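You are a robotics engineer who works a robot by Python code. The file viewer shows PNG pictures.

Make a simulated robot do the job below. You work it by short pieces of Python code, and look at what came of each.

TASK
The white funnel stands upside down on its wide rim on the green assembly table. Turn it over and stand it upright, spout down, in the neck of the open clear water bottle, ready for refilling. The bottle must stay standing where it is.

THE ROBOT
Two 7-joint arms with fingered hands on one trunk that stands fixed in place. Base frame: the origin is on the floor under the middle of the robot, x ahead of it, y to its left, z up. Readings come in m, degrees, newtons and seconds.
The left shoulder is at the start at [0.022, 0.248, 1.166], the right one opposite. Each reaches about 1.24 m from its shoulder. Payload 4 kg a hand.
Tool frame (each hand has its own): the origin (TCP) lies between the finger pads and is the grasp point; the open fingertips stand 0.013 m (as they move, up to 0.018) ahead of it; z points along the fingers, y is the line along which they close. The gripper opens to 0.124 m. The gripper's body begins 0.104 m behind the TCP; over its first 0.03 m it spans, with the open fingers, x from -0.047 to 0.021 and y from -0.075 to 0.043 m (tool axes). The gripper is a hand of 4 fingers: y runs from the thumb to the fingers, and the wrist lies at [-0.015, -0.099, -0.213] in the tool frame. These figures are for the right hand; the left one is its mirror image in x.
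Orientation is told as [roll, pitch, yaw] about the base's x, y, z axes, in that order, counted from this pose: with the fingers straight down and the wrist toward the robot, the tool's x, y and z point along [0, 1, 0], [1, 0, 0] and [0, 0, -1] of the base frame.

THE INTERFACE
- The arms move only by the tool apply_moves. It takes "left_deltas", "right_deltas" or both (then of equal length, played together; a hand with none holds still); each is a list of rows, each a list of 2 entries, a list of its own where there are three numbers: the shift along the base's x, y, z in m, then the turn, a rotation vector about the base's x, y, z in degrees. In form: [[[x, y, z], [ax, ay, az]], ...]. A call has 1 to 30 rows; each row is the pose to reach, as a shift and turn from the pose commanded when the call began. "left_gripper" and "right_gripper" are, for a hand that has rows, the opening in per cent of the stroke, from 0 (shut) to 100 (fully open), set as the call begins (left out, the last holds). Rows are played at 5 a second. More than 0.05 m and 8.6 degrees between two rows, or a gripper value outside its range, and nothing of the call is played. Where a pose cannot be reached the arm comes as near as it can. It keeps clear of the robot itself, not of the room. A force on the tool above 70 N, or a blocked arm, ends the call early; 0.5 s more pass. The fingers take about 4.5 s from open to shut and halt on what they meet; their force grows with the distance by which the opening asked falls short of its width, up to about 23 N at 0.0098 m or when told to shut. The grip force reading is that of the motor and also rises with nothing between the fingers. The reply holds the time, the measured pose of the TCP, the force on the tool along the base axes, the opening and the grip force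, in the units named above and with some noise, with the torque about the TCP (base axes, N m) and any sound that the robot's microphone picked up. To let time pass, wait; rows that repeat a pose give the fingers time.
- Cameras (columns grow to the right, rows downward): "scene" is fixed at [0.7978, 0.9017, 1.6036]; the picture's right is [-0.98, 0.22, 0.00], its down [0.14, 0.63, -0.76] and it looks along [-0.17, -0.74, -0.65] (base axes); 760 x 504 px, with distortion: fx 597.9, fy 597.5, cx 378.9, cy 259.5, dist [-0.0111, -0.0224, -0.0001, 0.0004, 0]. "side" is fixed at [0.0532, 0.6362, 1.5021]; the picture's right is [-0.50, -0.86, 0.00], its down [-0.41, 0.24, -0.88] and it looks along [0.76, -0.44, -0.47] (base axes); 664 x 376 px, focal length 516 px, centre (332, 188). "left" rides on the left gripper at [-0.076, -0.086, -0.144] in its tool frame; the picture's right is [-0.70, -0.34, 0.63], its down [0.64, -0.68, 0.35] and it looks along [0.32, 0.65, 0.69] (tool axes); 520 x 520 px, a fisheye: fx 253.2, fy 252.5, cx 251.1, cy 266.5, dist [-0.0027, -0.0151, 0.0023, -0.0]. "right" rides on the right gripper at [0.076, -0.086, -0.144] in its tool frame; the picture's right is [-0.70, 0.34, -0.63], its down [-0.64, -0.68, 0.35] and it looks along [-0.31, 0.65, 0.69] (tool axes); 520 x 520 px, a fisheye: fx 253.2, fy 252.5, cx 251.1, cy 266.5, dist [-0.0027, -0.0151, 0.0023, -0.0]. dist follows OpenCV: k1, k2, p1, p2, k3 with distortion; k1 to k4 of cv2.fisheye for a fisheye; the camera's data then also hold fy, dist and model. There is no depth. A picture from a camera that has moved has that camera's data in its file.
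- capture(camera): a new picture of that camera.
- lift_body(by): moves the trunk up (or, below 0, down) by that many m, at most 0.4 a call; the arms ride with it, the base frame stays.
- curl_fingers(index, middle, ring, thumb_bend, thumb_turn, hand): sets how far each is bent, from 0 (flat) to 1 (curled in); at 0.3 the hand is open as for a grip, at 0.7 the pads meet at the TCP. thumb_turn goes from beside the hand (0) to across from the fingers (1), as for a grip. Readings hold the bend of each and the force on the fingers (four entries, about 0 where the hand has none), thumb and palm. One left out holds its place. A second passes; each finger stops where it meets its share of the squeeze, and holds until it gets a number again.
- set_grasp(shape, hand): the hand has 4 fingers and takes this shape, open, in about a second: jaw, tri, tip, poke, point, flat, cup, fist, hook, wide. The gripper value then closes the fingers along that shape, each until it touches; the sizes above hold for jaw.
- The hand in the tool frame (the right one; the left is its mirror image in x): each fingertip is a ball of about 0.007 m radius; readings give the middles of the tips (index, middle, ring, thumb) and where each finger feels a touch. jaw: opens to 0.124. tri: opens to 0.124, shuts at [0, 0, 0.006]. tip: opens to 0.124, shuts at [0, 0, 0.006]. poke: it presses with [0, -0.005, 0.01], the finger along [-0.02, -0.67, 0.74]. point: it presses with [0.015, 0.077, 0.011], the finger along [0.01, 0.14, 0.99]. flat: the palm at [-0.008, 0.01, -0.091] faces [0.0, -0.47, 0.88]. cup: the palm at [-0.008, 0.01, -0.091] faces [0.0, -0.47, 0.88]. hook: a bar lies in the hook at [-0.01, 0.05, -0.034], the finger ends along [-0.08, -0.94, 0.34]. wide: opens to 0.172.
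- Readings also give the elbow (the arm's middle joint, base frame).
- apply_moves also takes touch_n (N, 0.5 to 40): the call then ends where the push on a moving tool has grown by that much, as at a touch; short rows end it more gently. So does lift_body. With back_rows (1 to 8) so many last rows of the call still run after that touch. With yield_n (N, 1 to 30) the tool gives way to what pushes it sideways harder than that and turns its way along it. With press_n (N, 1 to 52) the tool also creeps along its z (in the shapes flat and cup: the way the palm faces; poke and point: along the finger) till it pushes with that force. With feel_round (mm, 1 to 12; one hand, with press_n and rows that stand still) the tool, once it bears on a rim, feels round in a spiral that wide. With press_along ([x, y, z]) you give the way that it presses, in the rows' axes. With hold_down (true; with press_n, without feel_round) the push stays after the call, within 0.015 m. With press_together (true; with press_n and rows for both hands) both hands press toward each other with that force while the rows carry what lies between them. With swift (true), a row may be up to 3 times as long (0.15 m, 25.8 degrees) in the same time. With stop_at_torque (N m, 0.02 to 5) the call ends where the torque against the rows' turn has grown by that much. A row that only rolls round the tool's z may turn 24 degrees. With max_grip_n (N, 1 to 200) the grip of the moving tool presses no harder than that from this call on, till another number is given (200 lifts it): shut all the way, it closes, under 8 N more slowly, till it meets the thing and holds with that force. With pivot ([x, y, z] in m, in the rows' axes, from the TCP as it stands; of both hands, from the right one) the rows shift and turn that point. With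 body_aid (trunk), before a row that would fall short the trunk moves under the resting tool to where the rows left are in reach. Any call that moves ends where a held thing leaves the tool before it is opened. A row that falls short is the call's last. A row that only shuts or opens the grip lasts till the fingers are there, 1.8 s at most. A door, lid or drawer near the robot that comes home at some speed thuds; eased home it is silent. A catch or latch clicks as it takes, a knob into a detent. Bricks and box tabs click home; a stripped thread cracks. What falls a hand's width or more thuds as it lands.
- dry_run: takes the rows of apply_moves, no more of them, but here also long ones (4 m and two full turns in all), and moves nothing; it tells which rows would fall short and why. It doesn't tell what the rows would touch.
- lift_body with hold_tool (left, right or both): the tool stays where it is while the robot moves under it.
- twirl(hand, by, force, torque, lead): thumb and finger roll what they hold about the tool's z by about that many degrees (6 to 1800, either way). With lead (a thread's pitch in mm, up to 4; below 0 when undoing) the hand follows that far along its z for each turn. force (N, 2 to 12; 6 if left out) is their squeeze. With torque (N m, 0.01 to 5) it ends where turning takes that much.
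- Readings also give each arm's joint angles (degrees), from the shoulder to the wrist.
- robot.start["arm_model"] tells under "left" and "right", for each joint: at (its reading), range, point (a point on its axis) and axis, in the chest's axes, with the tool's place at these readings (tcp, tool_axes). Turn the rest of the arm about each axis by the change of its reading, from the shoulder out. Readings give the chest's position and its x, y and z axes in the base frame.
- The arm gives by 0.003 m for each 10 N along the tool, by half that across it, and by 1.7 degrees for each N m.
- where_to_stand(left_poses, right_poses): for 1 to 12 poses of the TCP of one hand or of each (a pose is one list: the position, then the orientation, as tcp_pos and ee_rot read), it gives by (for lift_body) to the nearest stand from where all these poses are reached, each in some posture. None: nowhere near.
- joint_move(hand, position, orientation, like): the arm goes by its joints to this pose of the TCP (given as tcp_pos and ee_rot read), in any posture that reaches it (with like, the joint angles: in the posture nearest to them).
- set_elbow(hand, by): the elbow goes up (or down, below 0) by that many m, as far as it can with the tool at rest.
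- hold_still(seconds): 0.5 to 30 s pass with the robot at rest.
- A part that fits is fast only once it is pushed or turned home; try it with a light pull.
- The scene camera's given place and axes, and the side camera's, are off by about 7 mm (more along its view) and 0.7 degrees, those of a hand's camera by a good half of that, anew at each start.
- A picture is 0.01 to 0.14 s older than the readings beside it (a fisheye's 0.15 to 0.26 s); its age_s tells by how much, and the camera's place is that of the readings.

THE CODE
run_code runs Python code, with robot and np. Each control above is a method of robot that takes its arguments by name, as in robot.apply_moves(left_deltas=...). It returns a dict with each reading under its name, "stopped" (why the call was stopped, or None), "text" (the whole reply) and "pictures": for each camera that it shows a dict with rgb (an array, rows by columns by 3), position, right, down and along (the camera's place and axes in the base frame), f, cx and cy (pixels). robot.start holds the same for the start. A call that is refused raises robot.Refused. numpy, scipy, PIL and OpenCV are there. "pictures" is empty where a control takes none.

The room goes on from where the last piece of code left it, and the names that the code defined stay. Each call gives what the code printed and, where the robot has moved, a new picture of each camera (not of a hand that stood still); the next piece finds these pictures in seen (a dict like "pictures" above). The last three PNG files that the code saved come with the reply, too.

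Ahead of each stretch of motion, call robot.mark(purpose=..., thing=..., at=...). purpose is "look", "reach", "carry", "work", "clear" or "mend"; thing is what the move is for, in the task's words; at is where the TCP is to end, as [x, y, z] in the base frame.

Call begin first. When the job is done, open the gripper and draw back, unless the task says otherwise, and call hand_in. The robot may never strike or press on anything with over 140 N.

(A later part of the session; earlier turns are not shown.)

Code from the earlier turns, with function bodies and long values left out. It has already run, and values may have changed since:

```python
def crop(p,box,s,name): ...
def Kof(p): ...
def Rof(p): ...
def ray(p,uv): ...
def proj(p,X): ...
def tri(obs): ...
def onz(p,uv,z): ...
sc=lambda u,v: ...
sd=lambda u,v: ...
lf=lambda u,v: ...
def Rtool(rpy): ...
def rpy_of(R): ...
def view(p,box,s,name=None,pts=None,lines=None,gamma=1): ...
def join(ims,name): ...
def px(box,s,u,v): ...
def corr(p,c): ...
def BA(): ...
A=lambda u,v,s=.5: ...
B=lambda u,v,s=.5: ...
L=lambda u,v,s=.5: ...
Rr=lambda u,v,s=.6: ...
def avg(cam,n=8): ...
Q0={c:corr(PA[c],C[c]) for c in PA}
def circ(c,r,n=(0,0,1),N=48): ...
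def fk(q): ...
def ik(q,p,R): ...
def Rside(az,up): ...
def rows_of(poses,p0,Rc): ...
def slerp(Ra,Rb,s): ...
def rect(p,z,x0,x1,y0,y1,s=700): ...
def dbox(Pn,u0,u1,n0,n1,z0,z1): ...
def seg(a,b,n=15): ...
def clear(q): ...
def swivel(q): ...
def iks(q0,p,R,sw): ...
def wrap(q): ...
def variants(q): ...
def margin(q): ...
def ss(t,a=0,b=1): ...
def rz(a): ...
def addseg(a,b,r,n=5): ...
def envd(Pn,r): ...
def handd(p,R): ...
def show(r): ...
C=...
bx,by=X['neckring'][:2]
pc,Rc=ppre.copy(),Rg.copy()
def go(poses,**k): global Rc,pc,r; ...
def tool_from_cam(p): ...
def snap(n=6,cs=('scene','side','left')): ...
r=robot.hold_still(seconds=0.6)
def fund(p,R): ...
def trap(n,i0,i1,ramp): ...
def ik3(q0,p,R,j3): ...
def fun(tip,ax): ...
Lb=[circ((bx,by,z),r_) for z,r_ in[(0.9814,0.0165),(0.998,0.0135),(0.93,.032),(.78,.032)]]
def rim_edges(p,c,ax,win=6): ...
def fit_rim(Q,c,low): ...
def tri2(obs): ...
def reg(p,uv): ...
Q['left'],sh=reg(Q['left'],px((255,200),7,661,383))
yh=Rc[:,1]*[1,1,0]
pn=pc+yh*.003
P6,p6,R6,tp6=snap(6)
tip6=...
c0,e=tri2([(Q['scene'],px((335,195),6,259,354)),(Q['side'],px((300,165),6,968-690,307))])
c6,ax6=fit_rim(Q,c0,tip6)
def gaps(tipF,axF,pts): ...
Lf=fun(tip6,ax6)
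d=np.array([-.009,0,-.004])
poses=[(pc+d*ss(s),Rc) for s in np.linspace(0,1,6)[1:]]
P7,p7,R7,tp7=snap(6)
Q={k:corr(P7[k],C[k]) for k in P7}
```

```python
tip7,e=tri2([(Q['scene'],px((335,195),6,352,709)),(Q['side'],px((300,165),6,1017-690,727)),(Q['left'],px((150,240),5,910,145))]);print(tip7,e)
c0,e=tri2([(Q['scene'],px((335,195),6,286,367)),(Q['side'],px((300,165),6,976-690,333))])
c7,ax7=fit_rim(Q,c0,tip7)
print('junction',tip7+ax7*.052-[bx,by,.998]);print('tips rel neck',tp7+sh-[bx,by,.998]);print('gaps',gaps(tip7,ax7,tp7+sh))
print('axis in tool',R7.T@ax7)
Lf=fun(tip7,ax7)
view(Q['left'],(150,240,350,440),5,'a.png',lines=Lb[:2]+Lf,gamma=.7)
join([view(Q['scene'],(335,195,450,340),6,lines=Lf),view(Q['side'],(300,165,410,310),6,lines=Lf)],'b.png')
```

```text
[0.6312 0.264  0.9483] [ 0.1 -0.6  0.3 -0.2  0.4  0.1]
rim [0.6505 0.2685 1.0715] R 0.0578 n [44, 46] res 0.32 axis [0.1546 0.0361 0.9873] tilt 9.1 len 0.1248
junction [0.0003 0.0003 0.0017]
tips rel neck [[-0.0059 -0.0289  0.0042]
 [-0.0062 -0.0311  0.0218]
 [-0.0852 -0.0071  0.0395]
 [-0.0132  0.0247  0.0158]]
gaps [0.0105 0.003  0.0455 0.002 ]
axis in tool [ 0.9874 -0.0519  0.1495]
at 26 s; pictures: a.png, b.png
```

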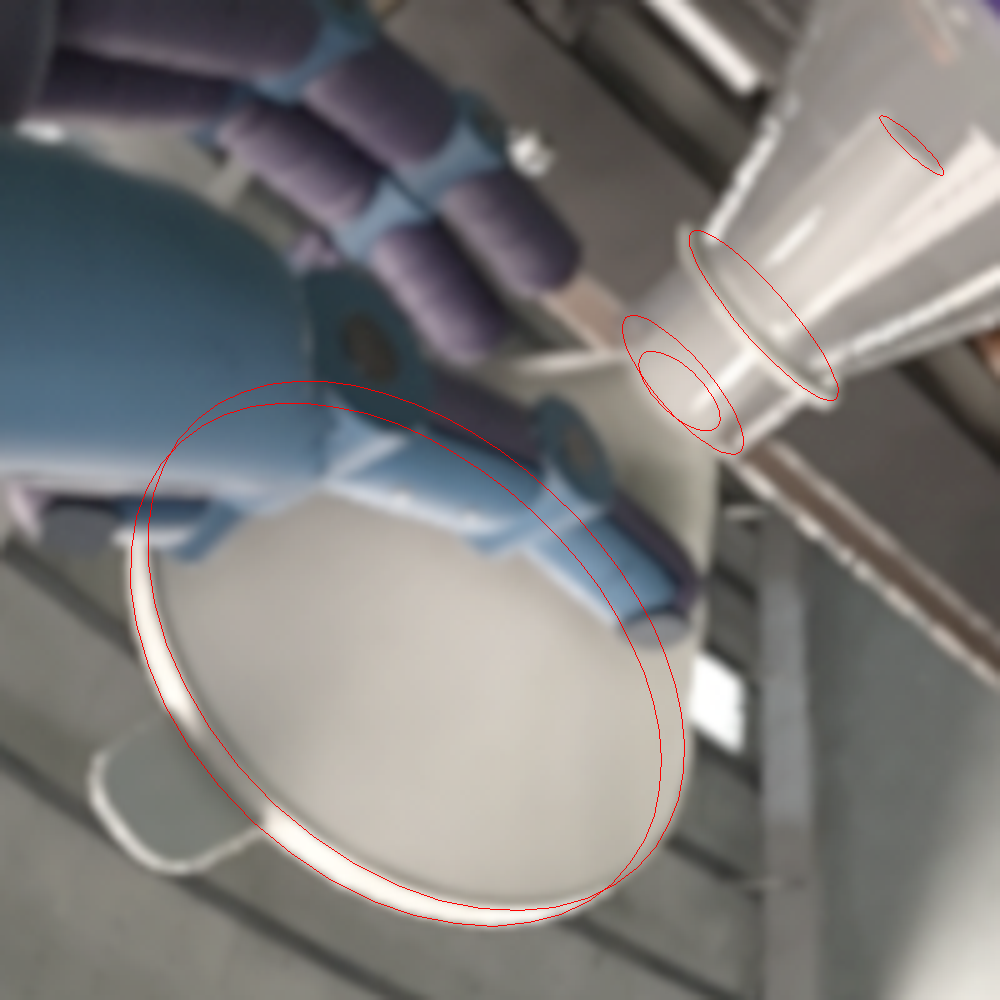

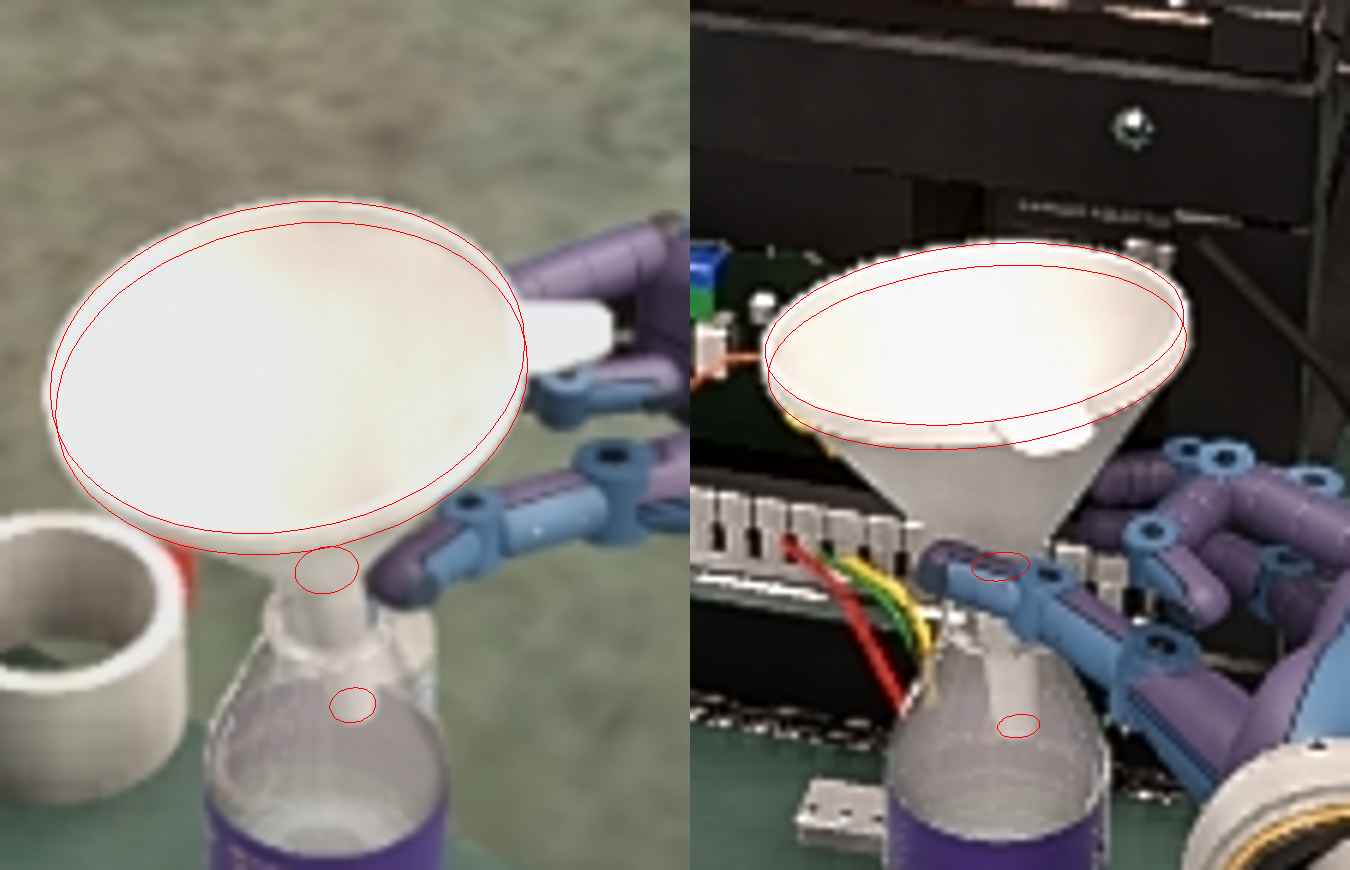

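```python
CP=np.array(r['chest position']);CH=np.array(r['chest axes']).T
qn=np.array(r['left_joint angles']);off=p7-fk(qn)[0]
tab7=tri2([(Q['scene'],px((335,195),6,611,330)),(Q['side'],px((300,165),6,1055-690,447))]);print('tab end',tab7)
pw=np.array([.545,.278,1.03])
poses=[]
for s in np.linspace(0,1,13)[1:]:
    p=pc+(pw-pc)*[ss(s,.15,1),ss(s,.45,1),0];p[2]=pc[2]-.003*ss(s,0,.25)+(pw[2]-pc[2]+.003)*ss(s,.5,1)
    poses.append((p,rz(-20*ss(s,.25,1))@Rc))
q=qn
for p,R in poses:
    q=ik3(q,p-off,R,-122);tp=p+sh+np.array(r['left_fingertips'])@R.T
    print(p,q.round(),'%.3f'%clear(q),gaps(tip7-[0,0,.003],ax7,tp)-.0025,handd(p,R))
print(robot.dry_run(left_deltas=rows_of(poses,pc,Rc))['text'])
```

```text
tab end (array([0.5774, 0.2894, 1.0829]), array([ 0.1,  0.4,  0.2, -0.4]))
[0.6239 0.2618 1.0137] [  82.   67. -122.  132.  128.   50. -149.] 0.138 [ 0.0071 -0.0003  0.0423 -0.0008] [0.043 0.038 0.117 0.158]
[0.6238 0.2618 1.0123] [  82.   67. -122.  131.  128.   50. -149.] 0.137 [0.0079 0.0004 0.043  0.0001] [0.043 0.037 0.117 0.157]
[0.6209 0.2618 1.0115] [  82.   67. -122.  132.  128.   50. -149.] 0.136 [0.0091 0.0018 0.046  0.0021] [0.043 0.036 0.119 0.157]
[0.6145 0.2618 1.0115] [  81.   68. -122.  132.  127.   50. -149.] 0.134 [0.0119 0.0048 0.0516 0.0057] [0.044 0.036 0.124 0.16 ]
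[0.6055 0.2618 1.0115] [  81.   69. -122.  133.  124.   48. -147.] 0.130 [0.0174 0.0105 0.0595 0.0113] [0.047 0.038 0.131 0.165]
[0.5948 0.2622 1.0115] [  81.   71. -122.  133.  121.   44. -145.] 0.127 [0.0253 0.0185 0.0687 0.0184] [0.051 0.04  0.142 0.17 ]
[0.5833 0.2642 1.0129] [  81.   73. -122.  134.  116.   40. -142.] 0.125 [0.0337 0.0269 0.078  0.0262] [0.058 0.042 0.155 0.179]
[0.5719 0.2674 1.0163] [  81.   76. -122.  134.  110.   36. -137.] 0.123 [0.0416 0.0347 0.0863 0.0334] [0.065 0.047 0.169 0.19 ]
[0.5615 0.271  1.0207] [  81.   78. -122.  134.  103.   33. -131.] 0.123 [0.0486 0.0418 0.0933 0.0395] [0.074 0.056 0.183 0.201]
[0.5529 0.2744 1.0252] [  82.   80. -122.  134.   96.   30. -125.] 0.123 [0.0544 0.0475 0.0987 0.0442] [0.082 0.066 0.195 0.21 ]
[0.5471 0.277  1.0286] [  82.   82. -122.  134.   90.   28. -120.] 0.122 [0.0582 0.0513 0.1021 0.0473] [0.088 0.074 0.204 0.217]
[0.545 0.278 1.03 ] [  82.   82. -122.  134.   88.   27. -117.] 0.122 [0.0595 0.0527 0.1034 0.0484] [0.09  0.077 0.207 0.22 ]
every row is in reach
left fingertips at the last pose, as now bent (base frame): [[0.545, 0.251, 1.02], [0.545, 0.249, 1.037], [0.479, 0.299, 1.055], [0.557, 0.304, 1.031]]
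at 26 s; pictures: scene, side
```

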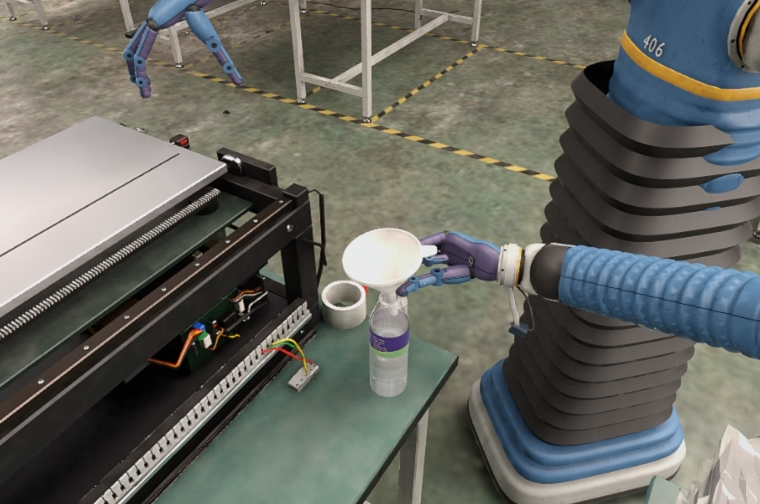

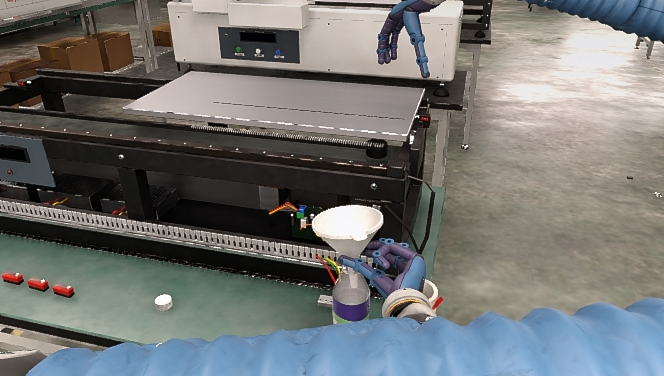

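```python
robot.mark(purpose='clear',thing='white funnel',at=pw.tolist())
go(poses,left_gripper=100)
P8,p8,R8,tp8=snap(6);Q={k:corr(P8[k],C[k]) for k in P8};print(p8,rpy_of(R8))
Q['left']['position']=Q['left']['position']+sh
view(Q['left'],(260,250,440,430),5,'a.png',lines=Lb[:2],gamma=.7)
join([view(Q['scene'],(335,195,450,340),6,lines=Lb),view(Q['side'],(300,165,410,310),6,lines=Lb)],'b.png')
```

```text
stopped: None
  t 29.6
  left_tcp_pos [0.5469, 0.2783, 1.0298]
  left_ee_rot [89.3, 2.4, -100.0]
  left_contact_force [0.6, 0.3, -0.5]
  left_wrist_torque [0.01, -0.02, 0.01]
  left_gripper_width 0.123
  left_grasp_force 0.1
  left_shape tri
  left_bend [0.3, 0.3, 0.95, 0.31, 0.98]
  left_finger forces [0.1, 0.1, 0.0, 0.0, 0.0, 0.0]
  left_fingertips [[-0.0088, 0.0695, 0.0053], [0.0096, 0.0687, 0.0056], [0.0242, -0.0101, -0.0667], [0.0005, -0.0689, 0.0013]]
  left_joint angles [81.6, 82.0, -121.2, 134.2, 88.4, 27.3, -117.8]
  left_elbow [0.1115, 0.759, 1.2826]
  left joints allow a turn about the tool's z of [10.0, -220.0]
  trunk travel left (down, up) [-0.474, 0.003]
  chest position [-0.0238, 0.0044, 1.316]
cmd [0.545 0.278 1.03 ] [  89.5103    2.6219 -100.0112] clear 0.121 swivel 20
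[0.5461 0.2768 1.0303] [ 89.4518   2.5352 -99.9613]
at 30 s; pictures: scene, left, side, a.png, b.png
```

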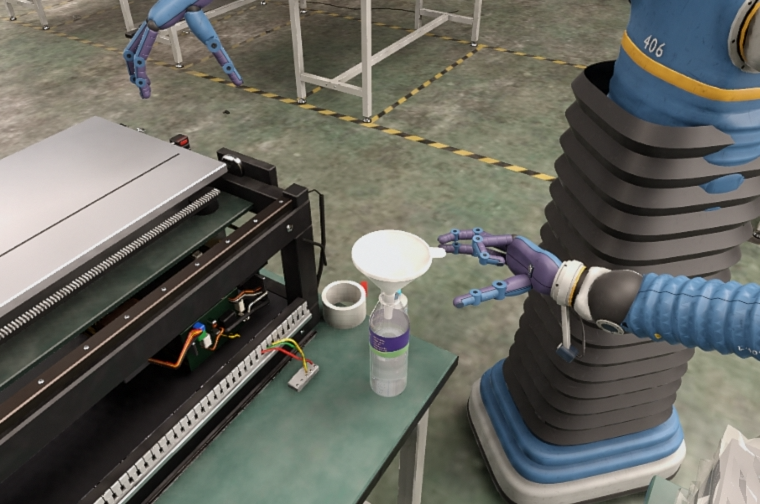

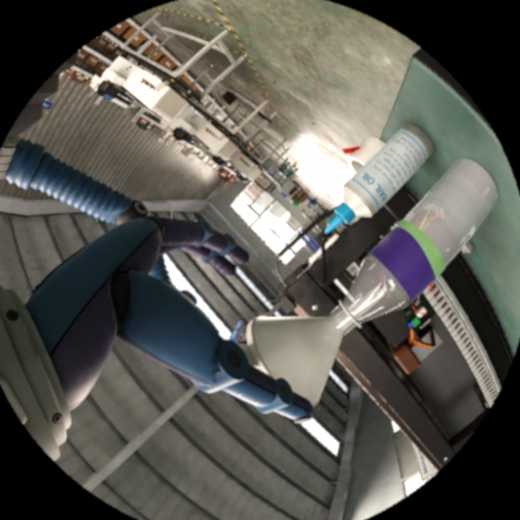

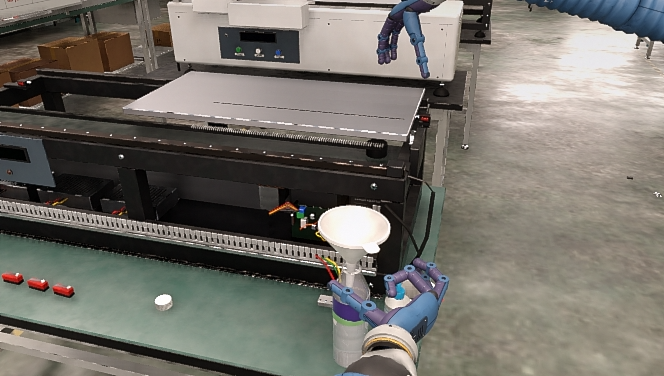

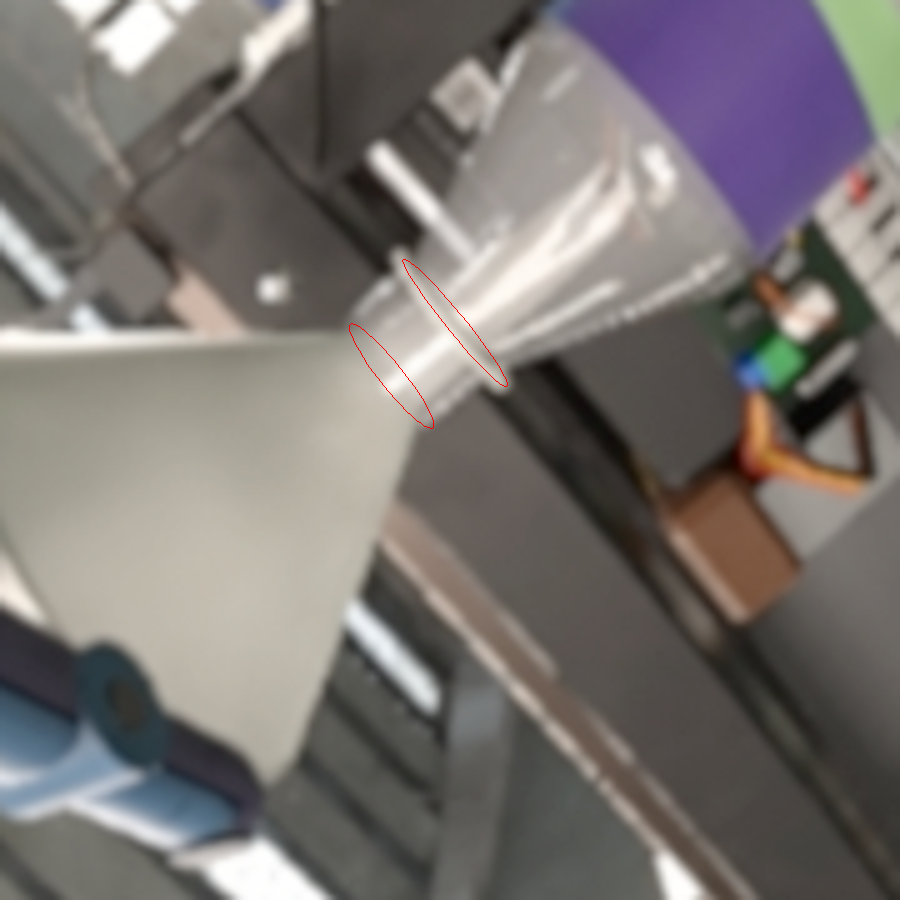

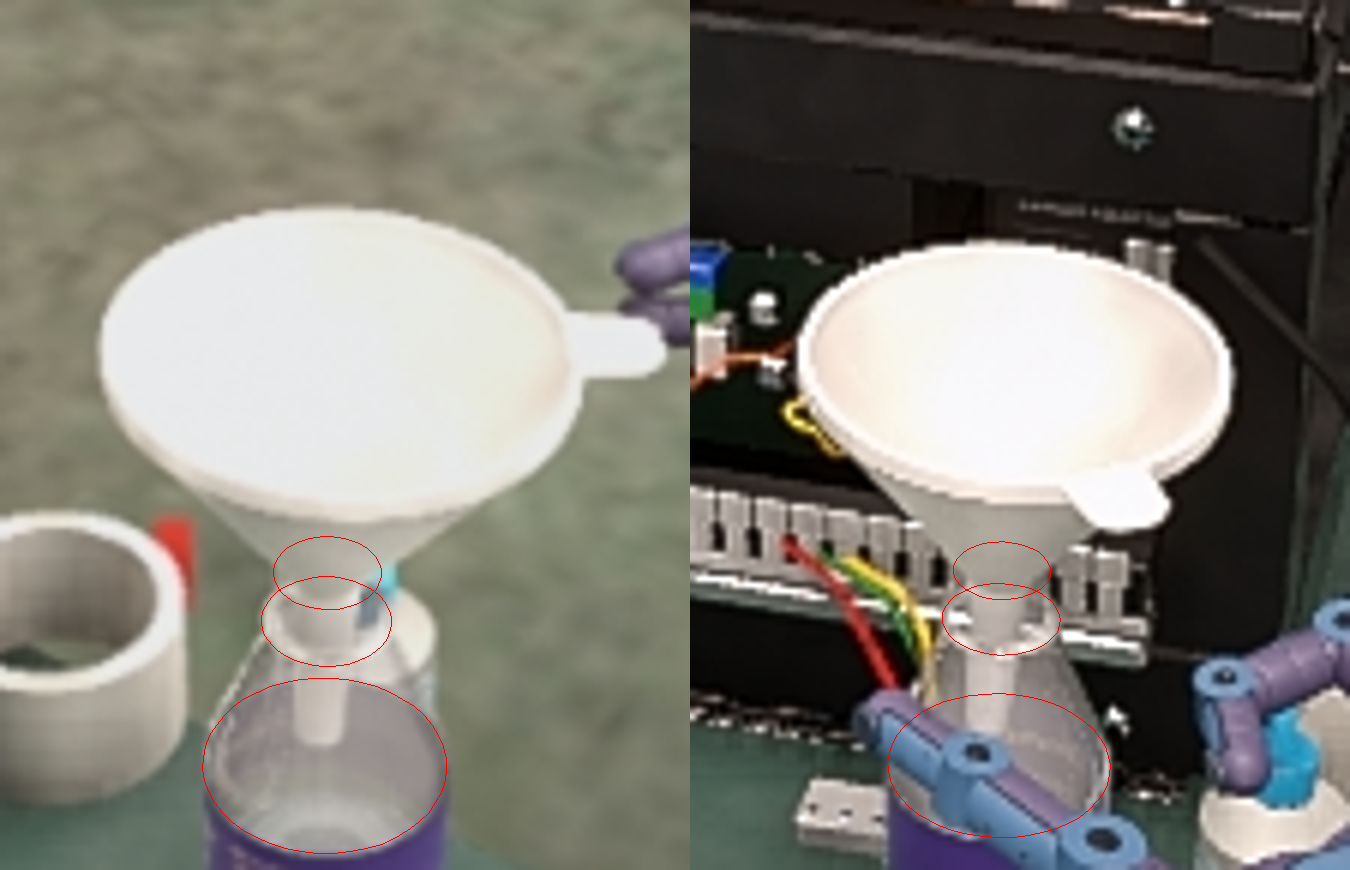

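```python
tip8,e=tri2([(Q['scene'],px((335,195),6,319,731)),(Q['side'],px((300,165),6,987-690,731))]);print(tip8,e)
c0,e=tri2([(Q['scene'],px((335,195),6,341,355)),(Q['side'],px((300,165),6,1015-690,364))])
c8,ax8=fit_rim(Q,c0,tip8);fit_rim(Q,c0,np.array([bx,by,.998]))
print('gaps',gaps(tip8,ax8,tp8+sh))
import time;time.sleep(2.5)
Q9={k:corr(avg(k,6),C[k]) for k in('scene','side')}
fit_rim(Q9,c8,tip8)
join([view(Q0['scene'],(310,215,470,410),4),view(Q9['scene'],(310,215,470,410),4)],'a.png')
```

```text
[0.6407 0.2677 0.943 ] [ 0.3  0.7  0.5 -0.7]
rim [0.6357 0.265  1.0694] R 0.0578 n [43, 49] res 0.20 axis [-0.0391 -0.0213  0.999 ] tilt 2.6 len 0.1266
rim [0.6354 0.2651 1.0685] R 0.0581 n [43, 48] res 0.28 axis [-0.0493 -0.0062  0.9988] tilt 2.8 len 0.0706
gaps [0.0635 0.0517 0.0761 0.0537]
rim [0.6357 0.265  1.0694] R 0.0578 n [43, 49] res 0.18 axis [-0.0391 -0.0213  0.999 ] tilt 2.6 len 0.1266
at 30 s; pictures: a.png
```

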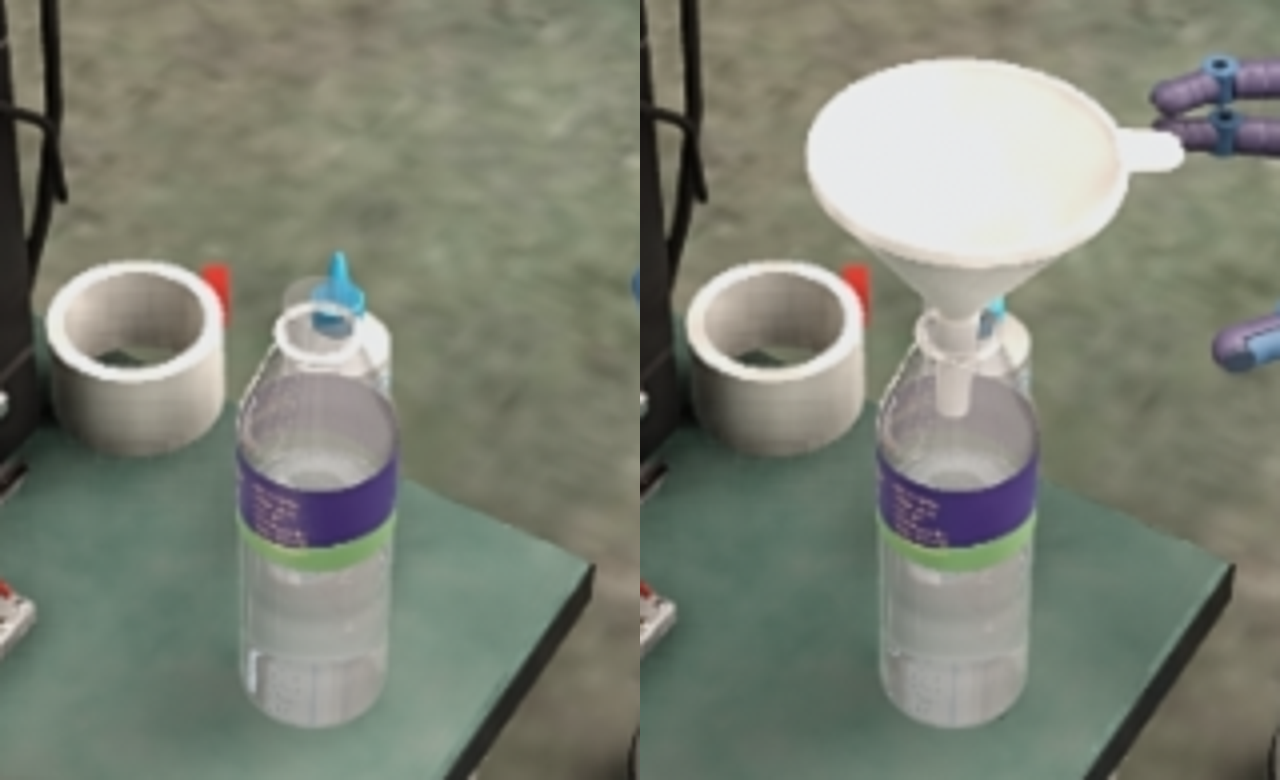

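```python
qn=np.array(r['left_joint angles']);off=p8-fk(qn)[0]
pw=pc+[-.07,0,-.04]
poses=[(pc+(pw-pc)*ss(s),Rc) for s in np.linspace(0,1,8)[1:]]
q=qn;cl=[]
for p,R in poses:
    q=ik3(q,p-off,R,-121);cl.append(clear(q))
print(np.round(cl,3),q.round(),fk(q)[2][3],handd(p,R))
d=robot.dry_run(left_deltas=rows_of(poses,pc,Rc))['text'];print(d)
if min(cl)>.09 and d.startswith('every row'):
    robot.mark(purpose='clear',thing='white funnel',at=pw.tolist())
    go(poses)
    Q9={k:corr(avg(k,6),C[k]) for k in('scene','side')}
    fit_rim(Q9,c8,tip8)
    join([view(Q9['scene'],(320,215,470,410),4),view(Q9['side'],(290,190,440,376),4)],'a.png')
```

```text
[0.12  0.12  0.12  0.122 0.125 0.127 0.128] [  71.   85. -121.  137.   82.   32. -121.] [0.0785 0.7615 1.2752] [0.132 0.114 0.269 0.189]
every row is in reach
left fingertips at the last pose, as now bent (base frame): [[0.468, 0.21, 0.978], [0.468, 0.209, 0.996], [0.411, 0.298, 1.015], [0.488, 0.346, 0.993]]
stopped: None
  t 31.3
  left_tcp_pos [0.4752, 0.2795, 0.9916]
  left_ee_rot [89.4, 2.4, -100.0]
  left_contact_force [0.9, -0.2, 1.2]
  left_wrist_torque [0.06, -0.01, 0.0]
  left_gripper_width 0.123
  left_grasp_force 0.1
  left_shape tri
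  left_bend [0.3, 0.3, 0.95, 0.31, 0.98]
  left_finger forces [0.0, 0.1, 0.1, 0.0, 0.1, 0.1]
  left_fingertips [[-0.0088, 0.0695, 0.0053], [0.0096, 0.0687, 0.0056], [0.0242, -0.0101, -0.0667], [0.0005, -0.0689, 0.0013]]
  left_joint angles [74.4, 84.5, -124.1, 137.1, 82.7, 32.9, -121.2]
  left_elbow [0.083, 0.762, 1.2789]
  left joints allow a turn about the tool's z of [10.0, -200.0]
  trunk travel left (down, up) [-0.474, 0.003]
  chest position [-0.0243, 0.0044, 1.316]
cmd [0.475 0.278 0.99 ] [  89.5103    2.6219 -100.0112] clear 0.128 swivel 26
rim [0.6357 0.2649 1.0694] R 0.0577 n [43, 49] res 0.19 axis [-0.039  -0.0215  0.999 ] tilt 2.6 len 0.1266
at 31 s; pictures: scene, left, side, a.png
```

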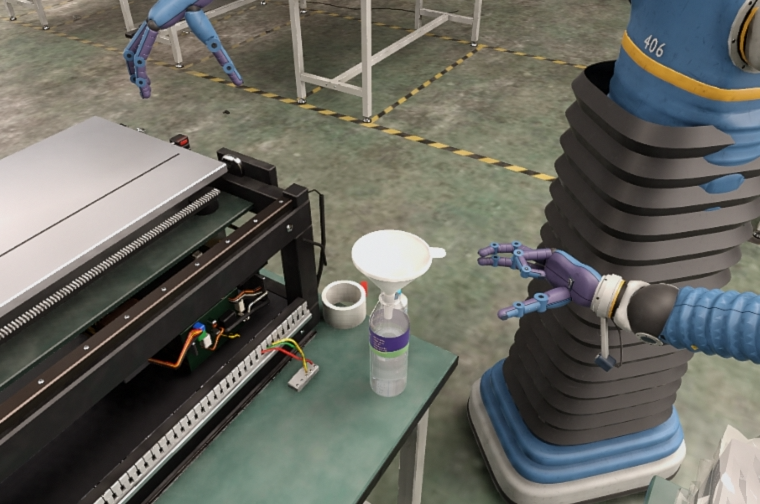

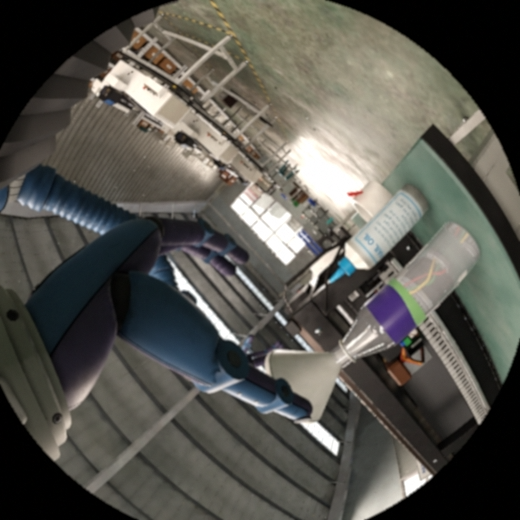

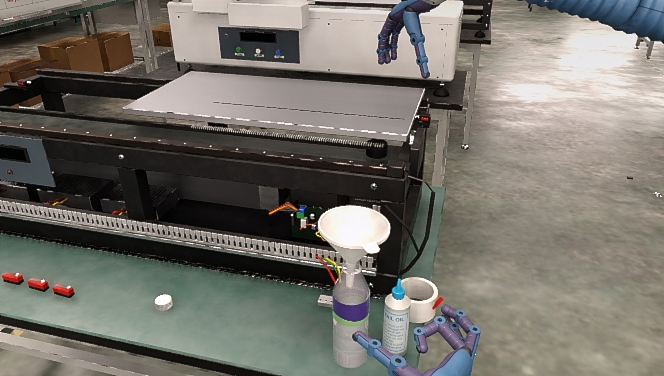

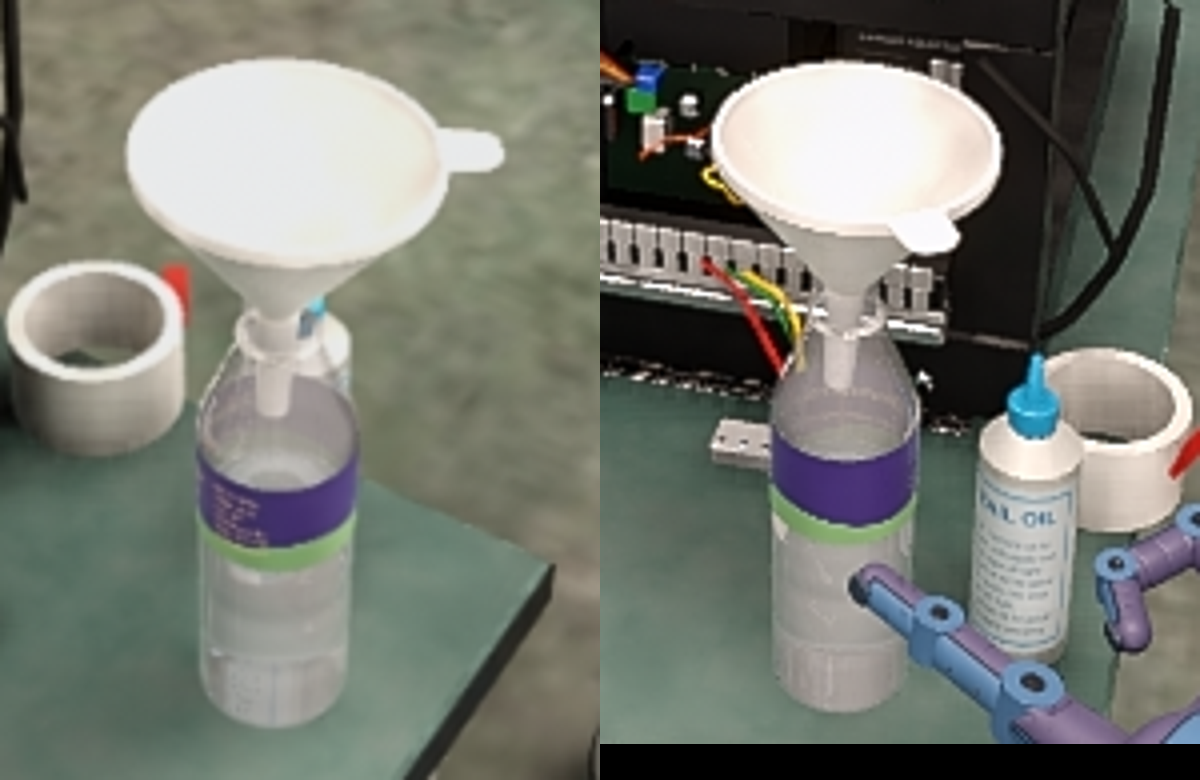

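Request:
hand_in()

```text
Handed in.
```

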